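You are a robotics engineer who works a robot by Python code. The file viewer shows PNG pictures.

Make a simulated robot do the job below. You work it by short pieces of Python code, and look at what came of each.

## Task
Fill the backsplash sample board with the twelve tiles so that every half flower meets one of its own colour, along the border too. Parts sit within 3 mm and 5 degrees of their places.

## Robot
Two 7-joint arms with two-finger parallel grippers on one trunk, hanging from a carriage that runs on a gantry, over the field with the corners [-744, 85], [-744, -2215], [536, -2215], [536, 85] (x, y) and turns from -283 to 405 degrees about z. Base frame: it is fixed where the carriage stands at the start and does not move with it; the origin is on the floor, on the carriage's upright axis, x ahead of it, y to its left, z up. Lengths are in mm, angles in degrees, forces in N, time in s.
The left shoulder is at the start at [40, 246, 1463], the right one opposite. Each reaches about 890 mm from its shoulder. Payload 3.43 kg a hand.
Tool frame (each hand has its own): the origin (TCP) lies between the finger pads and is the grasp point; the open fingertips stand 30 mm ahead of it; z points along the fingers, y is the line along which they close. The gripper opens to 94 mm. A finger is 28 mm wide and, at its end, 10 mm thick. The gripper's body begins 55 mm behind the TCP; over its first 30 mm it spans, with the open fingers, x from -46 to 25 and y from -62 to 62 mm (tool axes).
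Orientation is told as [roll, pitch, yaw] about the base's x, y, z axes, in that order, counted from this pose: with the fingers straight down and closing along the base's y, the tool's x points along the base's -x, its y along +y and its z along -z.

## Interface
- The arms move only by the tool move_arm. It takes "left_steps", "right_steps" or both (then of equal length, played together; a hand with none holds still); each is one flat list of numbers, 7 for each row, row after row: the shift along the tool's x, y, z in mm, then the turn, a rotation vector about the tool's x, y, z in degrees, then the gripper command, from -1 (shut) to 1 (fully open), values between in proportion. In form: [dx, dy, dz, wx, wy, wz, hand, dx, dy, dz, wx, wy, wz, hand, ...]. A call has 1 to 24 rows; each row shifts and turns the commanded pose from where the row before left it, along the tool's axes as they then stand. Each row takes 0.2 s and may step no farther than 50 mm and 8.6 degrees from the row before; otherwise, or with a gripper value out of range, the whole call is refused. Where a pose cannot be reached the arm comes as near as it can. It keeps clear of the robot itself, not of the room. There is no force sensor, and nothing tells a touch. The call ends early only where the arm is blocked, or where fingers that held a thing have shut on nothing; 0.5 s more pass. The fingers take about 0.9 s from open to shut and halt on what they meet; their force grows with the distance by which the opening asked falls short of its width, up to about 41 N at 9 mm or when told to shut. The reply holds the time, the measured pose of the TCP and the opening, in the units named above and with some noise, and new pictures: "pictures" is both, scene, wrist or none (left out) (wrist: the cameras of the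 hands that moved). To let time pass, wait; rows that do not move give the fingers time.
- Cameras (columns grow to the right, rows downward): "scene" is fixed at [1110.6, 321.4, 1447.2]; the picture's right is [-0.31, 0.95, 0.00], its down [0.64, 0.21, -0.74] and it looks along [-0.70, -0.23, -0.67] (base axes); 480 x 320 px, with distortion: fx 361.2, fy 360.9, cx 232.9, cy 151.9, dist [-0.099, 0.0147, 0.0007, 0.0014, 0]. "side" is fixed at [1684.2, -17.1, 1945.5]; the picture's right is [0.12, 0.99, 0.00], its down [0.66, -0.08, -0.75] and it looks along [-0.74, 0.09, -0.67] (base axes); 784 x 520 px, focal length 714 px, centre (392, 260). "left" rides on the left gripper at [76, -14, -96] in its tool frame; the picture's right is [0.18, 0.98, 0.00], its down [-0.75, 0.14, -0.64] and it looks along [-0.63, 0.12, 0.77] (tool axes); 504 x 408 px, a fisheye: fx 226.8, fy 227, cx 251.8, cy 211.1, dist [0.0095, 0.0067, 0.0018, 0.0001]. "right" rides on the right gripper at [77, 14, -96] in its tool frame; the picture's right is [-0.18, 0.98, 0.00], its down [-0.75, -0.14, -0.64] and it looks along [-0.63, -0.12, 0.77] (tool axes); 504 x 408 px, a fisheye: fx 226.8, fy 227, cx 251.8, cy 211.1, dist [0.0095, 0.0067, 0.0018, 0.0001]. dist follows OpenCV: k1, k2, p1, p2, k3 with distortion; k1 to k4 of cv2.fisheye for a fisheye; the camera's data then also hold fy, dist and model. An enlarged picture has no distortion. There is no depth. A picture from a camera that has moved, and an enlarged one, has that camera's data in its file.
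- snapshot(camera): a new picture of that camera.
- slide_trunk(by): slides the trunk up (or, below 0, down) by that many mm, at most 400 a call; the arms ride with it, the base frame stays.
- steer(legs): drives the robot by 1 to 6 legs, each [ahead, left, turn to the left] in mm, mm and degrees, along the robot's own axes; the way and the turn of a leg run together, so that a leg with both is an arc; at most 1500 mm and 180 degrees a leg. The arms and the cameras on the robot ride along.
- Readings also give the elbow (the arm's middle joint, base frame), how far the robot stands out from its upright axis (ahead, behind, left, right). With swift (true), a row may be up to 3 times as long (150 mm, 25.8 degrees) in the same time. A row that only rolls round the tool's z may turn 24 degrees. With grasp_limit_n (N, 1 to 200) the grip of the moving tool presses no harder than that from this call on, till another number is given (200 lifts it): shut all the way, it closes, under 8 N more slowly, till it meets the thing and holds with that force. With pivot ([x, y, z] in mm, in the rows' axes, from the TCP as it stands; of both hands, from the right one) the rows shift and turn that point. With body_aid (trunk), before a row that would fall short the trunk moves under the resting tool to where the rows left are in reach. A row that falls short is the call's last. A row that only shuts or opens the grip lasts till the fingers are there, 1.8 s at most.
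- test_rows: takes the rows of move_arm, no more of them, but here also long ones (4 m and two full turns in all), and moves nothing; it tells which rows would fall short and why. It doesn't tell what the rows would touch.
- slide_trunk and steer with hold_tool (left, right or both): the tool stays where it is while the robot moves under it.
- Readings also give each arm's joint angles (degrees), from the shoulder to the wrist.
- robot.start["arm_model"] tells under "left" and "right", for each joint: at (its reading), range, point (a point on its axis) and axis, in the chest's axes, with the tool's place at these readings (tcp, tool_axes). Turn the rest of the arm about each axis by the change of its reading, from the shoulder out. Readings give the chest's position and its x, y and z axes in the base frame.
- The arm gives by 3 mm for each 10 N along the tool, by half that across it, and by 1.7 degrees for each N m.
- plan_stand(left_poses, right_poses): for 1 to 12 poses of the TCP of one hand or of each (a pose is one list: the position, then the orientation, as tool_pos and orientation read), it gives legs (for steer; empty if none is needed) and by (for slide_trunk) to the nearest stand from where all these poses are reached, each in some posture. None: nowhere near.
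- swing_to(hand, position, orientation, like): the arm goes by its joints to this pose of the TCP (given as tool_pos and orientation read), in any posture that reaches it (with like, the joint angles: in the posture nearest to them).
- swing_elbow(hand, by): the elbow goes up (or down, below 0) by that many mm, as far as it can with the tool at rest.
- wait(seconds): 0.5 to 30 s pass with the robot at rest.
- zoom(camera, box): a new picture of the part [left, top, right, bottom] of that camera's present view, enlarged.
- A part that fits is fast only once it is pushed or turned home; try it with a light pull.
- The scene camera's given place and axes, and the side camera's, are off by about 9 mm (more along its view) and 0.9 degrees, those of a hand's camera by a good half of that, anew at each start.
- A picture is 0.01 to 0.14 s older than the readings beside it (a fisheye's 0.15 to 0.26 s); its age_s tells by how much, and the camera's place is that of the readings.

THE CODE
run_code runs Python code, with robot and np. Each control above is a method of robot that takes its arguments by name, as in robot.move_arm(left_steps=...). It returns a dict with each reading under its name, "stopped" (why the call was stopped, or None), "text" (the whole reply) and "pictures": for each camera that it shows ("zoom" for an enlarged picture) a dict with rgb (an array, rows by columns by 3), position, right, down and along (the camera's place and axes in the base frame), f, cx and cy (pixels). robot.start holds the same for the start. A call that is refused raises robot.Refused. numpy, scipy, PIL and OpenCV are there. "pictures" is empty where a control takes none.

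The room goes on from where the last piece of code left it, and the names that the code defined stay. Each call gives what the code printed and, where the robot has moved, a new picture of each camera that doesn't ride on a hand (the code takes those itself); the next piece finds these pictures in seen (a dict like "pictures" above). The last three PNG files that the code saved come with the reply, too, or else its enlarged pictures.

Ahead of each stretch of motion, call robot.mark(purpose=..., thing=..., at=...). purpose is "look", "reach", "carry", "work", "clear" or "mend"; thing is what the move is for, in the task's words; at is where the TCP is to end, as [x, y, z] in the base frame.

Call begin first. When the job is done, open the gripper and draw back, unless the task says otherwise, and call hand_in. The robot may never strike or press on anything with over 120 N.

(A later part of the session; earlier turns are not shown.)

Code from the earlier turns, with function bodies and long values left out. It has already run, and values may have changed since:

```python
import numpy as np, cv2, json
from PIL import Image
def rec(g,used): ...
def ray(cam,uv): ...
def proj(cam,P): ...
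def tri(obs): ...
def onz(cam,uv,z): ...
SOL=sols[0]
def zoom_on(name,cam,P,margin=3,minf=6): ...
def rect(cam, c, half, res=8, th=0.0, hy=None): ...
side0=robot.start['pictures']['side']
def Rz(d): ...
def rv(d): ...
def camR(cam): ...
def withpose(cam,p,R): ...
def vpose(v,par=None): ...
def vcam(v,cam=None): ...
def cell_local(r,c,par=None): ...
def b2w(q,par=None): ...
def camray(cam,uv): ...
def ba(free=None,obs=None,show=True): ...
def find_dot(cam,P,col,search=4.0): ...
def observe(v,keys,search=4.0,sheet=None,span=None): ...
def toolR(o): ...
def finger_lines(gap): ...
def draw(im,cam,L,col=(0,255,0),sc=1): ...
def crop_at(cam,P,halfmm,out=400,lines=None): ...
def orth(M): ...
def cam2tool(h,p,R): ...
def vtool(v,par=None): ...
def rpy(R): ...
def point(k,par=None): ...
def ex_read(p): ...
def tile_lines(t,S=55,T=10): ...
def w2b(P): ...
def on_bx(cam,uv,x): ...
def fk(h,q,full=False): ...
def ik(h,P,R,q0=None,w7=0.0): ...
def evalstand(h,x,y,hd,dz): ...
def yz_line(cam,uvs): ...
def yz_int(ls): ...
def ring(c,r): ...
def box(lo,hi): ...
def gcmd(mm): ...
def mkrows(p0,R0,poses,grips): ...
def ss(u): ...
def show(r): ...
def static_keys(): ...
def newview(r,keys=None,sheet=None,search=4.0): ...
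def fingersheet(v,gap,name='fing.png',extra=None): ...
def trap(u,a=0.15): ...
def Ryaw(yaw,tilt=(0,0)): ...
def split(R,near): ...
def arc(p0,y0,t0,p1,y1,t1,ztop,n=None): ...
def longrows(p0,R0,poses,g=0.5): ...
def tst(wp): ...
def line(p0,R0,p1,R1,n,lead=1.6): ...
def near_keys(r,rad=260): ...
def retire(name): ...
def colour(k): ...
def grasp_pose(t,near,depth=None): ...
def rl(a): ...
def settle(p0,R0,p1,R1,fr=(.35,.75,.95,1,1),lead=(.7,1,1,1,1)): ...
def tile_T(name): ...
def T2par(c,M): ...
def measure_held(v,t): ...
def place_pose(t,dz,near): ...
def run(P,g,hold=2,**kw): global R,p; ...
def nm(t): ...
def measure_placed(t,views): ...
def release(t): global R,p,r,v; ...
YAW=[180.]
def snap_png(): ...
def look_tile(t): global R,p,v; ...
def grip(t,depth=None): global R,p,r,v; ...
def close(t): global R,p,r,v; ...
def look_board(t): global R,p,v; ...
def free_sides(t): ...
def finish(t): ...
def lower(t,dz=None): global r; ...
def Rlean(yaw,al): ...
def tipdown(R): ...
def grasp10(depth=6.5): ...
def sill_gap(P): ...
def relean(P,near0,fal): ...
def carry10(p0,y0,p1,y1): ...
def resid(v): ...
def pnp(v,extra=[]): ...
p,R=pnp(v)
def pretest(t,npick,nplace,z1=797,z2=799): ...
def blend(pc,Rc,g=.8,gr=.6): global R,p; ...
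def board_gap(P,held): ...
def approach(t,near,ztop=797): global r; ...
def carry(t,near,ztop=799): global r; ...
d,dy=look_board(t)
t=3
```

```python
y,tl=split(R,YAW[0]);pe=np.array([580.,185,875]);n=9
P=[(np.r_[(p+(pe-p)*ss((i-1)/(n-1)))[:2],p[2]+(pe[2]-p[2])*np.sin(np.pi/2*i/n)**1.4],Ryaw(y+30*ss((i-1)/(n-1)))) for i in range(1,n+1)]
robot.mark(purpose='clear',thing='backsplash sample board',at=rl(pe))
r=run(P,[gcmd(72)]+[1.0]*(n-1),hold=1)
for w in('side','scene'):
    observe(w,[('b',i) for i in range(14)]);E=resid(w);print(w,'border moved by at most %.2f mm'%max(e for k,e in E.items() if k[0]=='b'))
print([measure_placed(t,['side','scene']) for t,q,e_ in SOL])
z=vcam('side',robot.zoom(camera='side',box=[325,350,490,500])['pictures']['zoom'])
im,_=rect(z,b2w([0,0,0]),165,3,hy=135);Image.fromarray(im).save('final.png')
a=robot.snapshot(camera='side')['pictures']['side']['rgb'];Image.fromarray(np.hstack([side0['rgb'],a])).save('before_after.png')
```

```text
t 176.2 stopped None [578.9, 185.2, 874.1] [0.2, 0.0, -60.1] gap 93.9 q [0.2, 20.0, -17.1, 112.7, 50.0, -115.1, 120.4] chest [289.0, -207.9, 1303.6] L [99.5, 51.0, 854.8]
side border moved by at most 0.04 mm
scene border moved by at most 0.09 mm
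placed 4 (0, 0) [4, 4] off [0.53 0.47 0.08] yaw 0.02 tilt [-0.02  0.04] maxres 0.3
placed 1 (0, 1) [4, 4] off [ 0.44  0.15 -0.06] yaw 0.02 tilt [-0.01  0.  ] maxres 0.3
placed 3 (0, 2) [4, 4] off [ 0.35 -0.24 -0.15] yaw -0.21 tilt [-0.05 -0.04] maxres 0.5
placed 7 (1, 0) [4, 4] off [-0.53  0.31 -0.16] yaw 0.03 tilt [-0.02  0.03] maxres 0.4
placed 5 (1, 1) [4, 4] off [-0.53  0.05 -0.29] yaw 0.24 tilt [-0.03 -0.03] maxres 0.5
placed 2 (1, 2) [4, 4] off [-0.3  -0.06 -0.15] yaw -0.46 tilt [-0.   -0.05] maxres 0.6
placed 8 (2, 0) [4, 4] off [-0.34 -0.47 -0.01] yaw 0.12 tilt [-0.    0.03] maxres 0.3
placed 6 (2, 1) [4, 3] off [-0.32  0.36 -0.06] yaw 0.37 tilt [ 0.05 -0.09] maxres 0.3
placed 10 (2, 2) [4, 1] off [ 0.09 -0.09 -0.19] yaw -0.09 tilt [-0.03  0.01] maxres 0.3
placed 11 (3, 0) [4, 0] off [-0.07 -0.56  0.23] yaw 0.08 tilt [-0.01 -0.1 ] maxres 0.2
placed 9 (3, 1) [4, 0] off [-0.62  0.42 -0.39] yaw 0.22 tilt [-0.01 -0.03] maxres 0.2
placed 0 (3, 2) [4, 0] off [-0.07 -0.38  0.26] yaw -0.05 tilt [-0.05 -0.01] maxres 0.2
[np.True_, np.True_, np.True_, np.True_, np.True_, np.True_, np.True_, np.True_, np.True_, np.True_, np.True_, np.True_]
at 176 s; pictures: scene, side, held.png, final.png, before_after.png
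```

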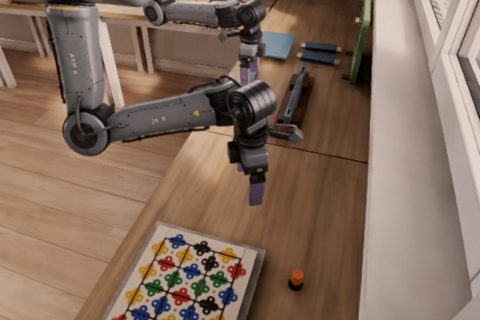

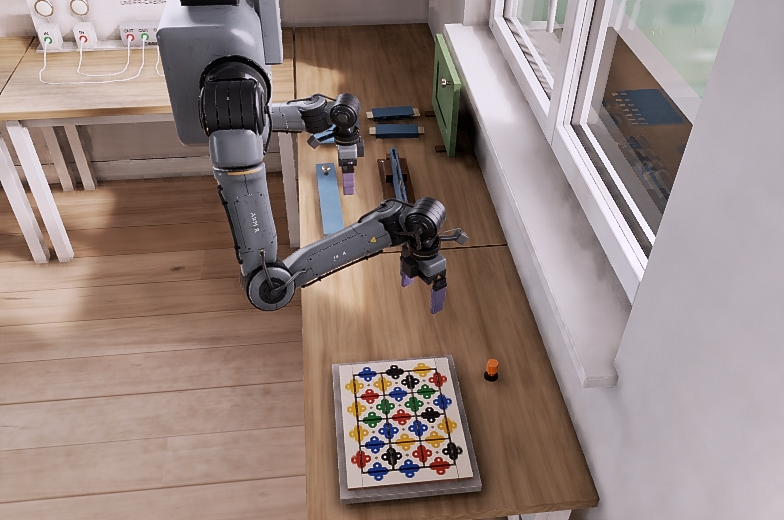

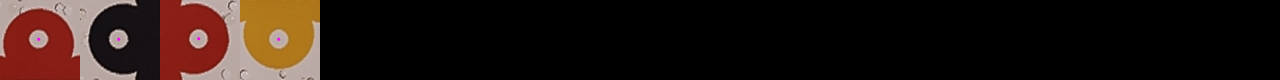

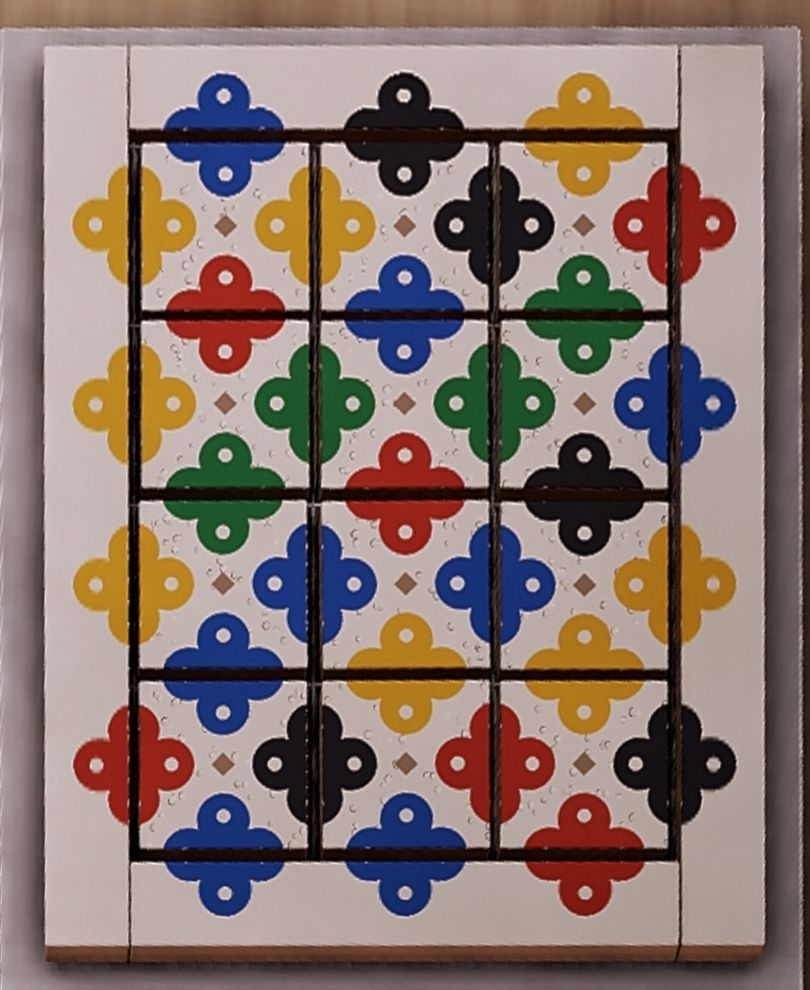

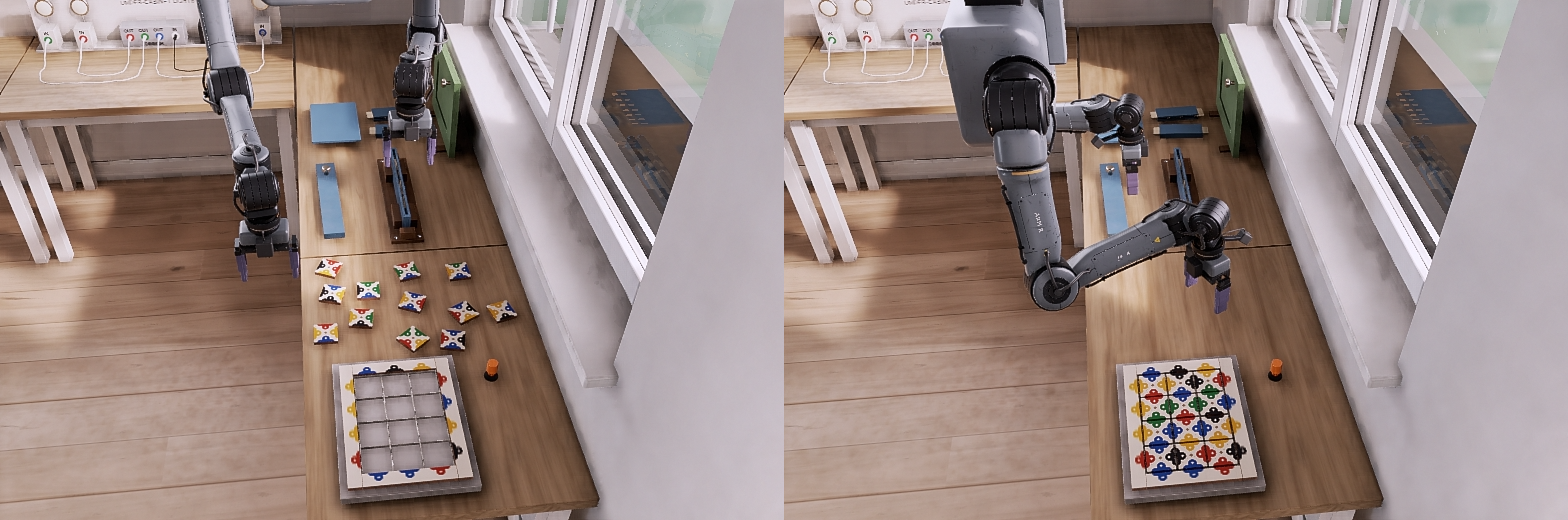

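Request:
hand_in()

```text
Handed in.
```

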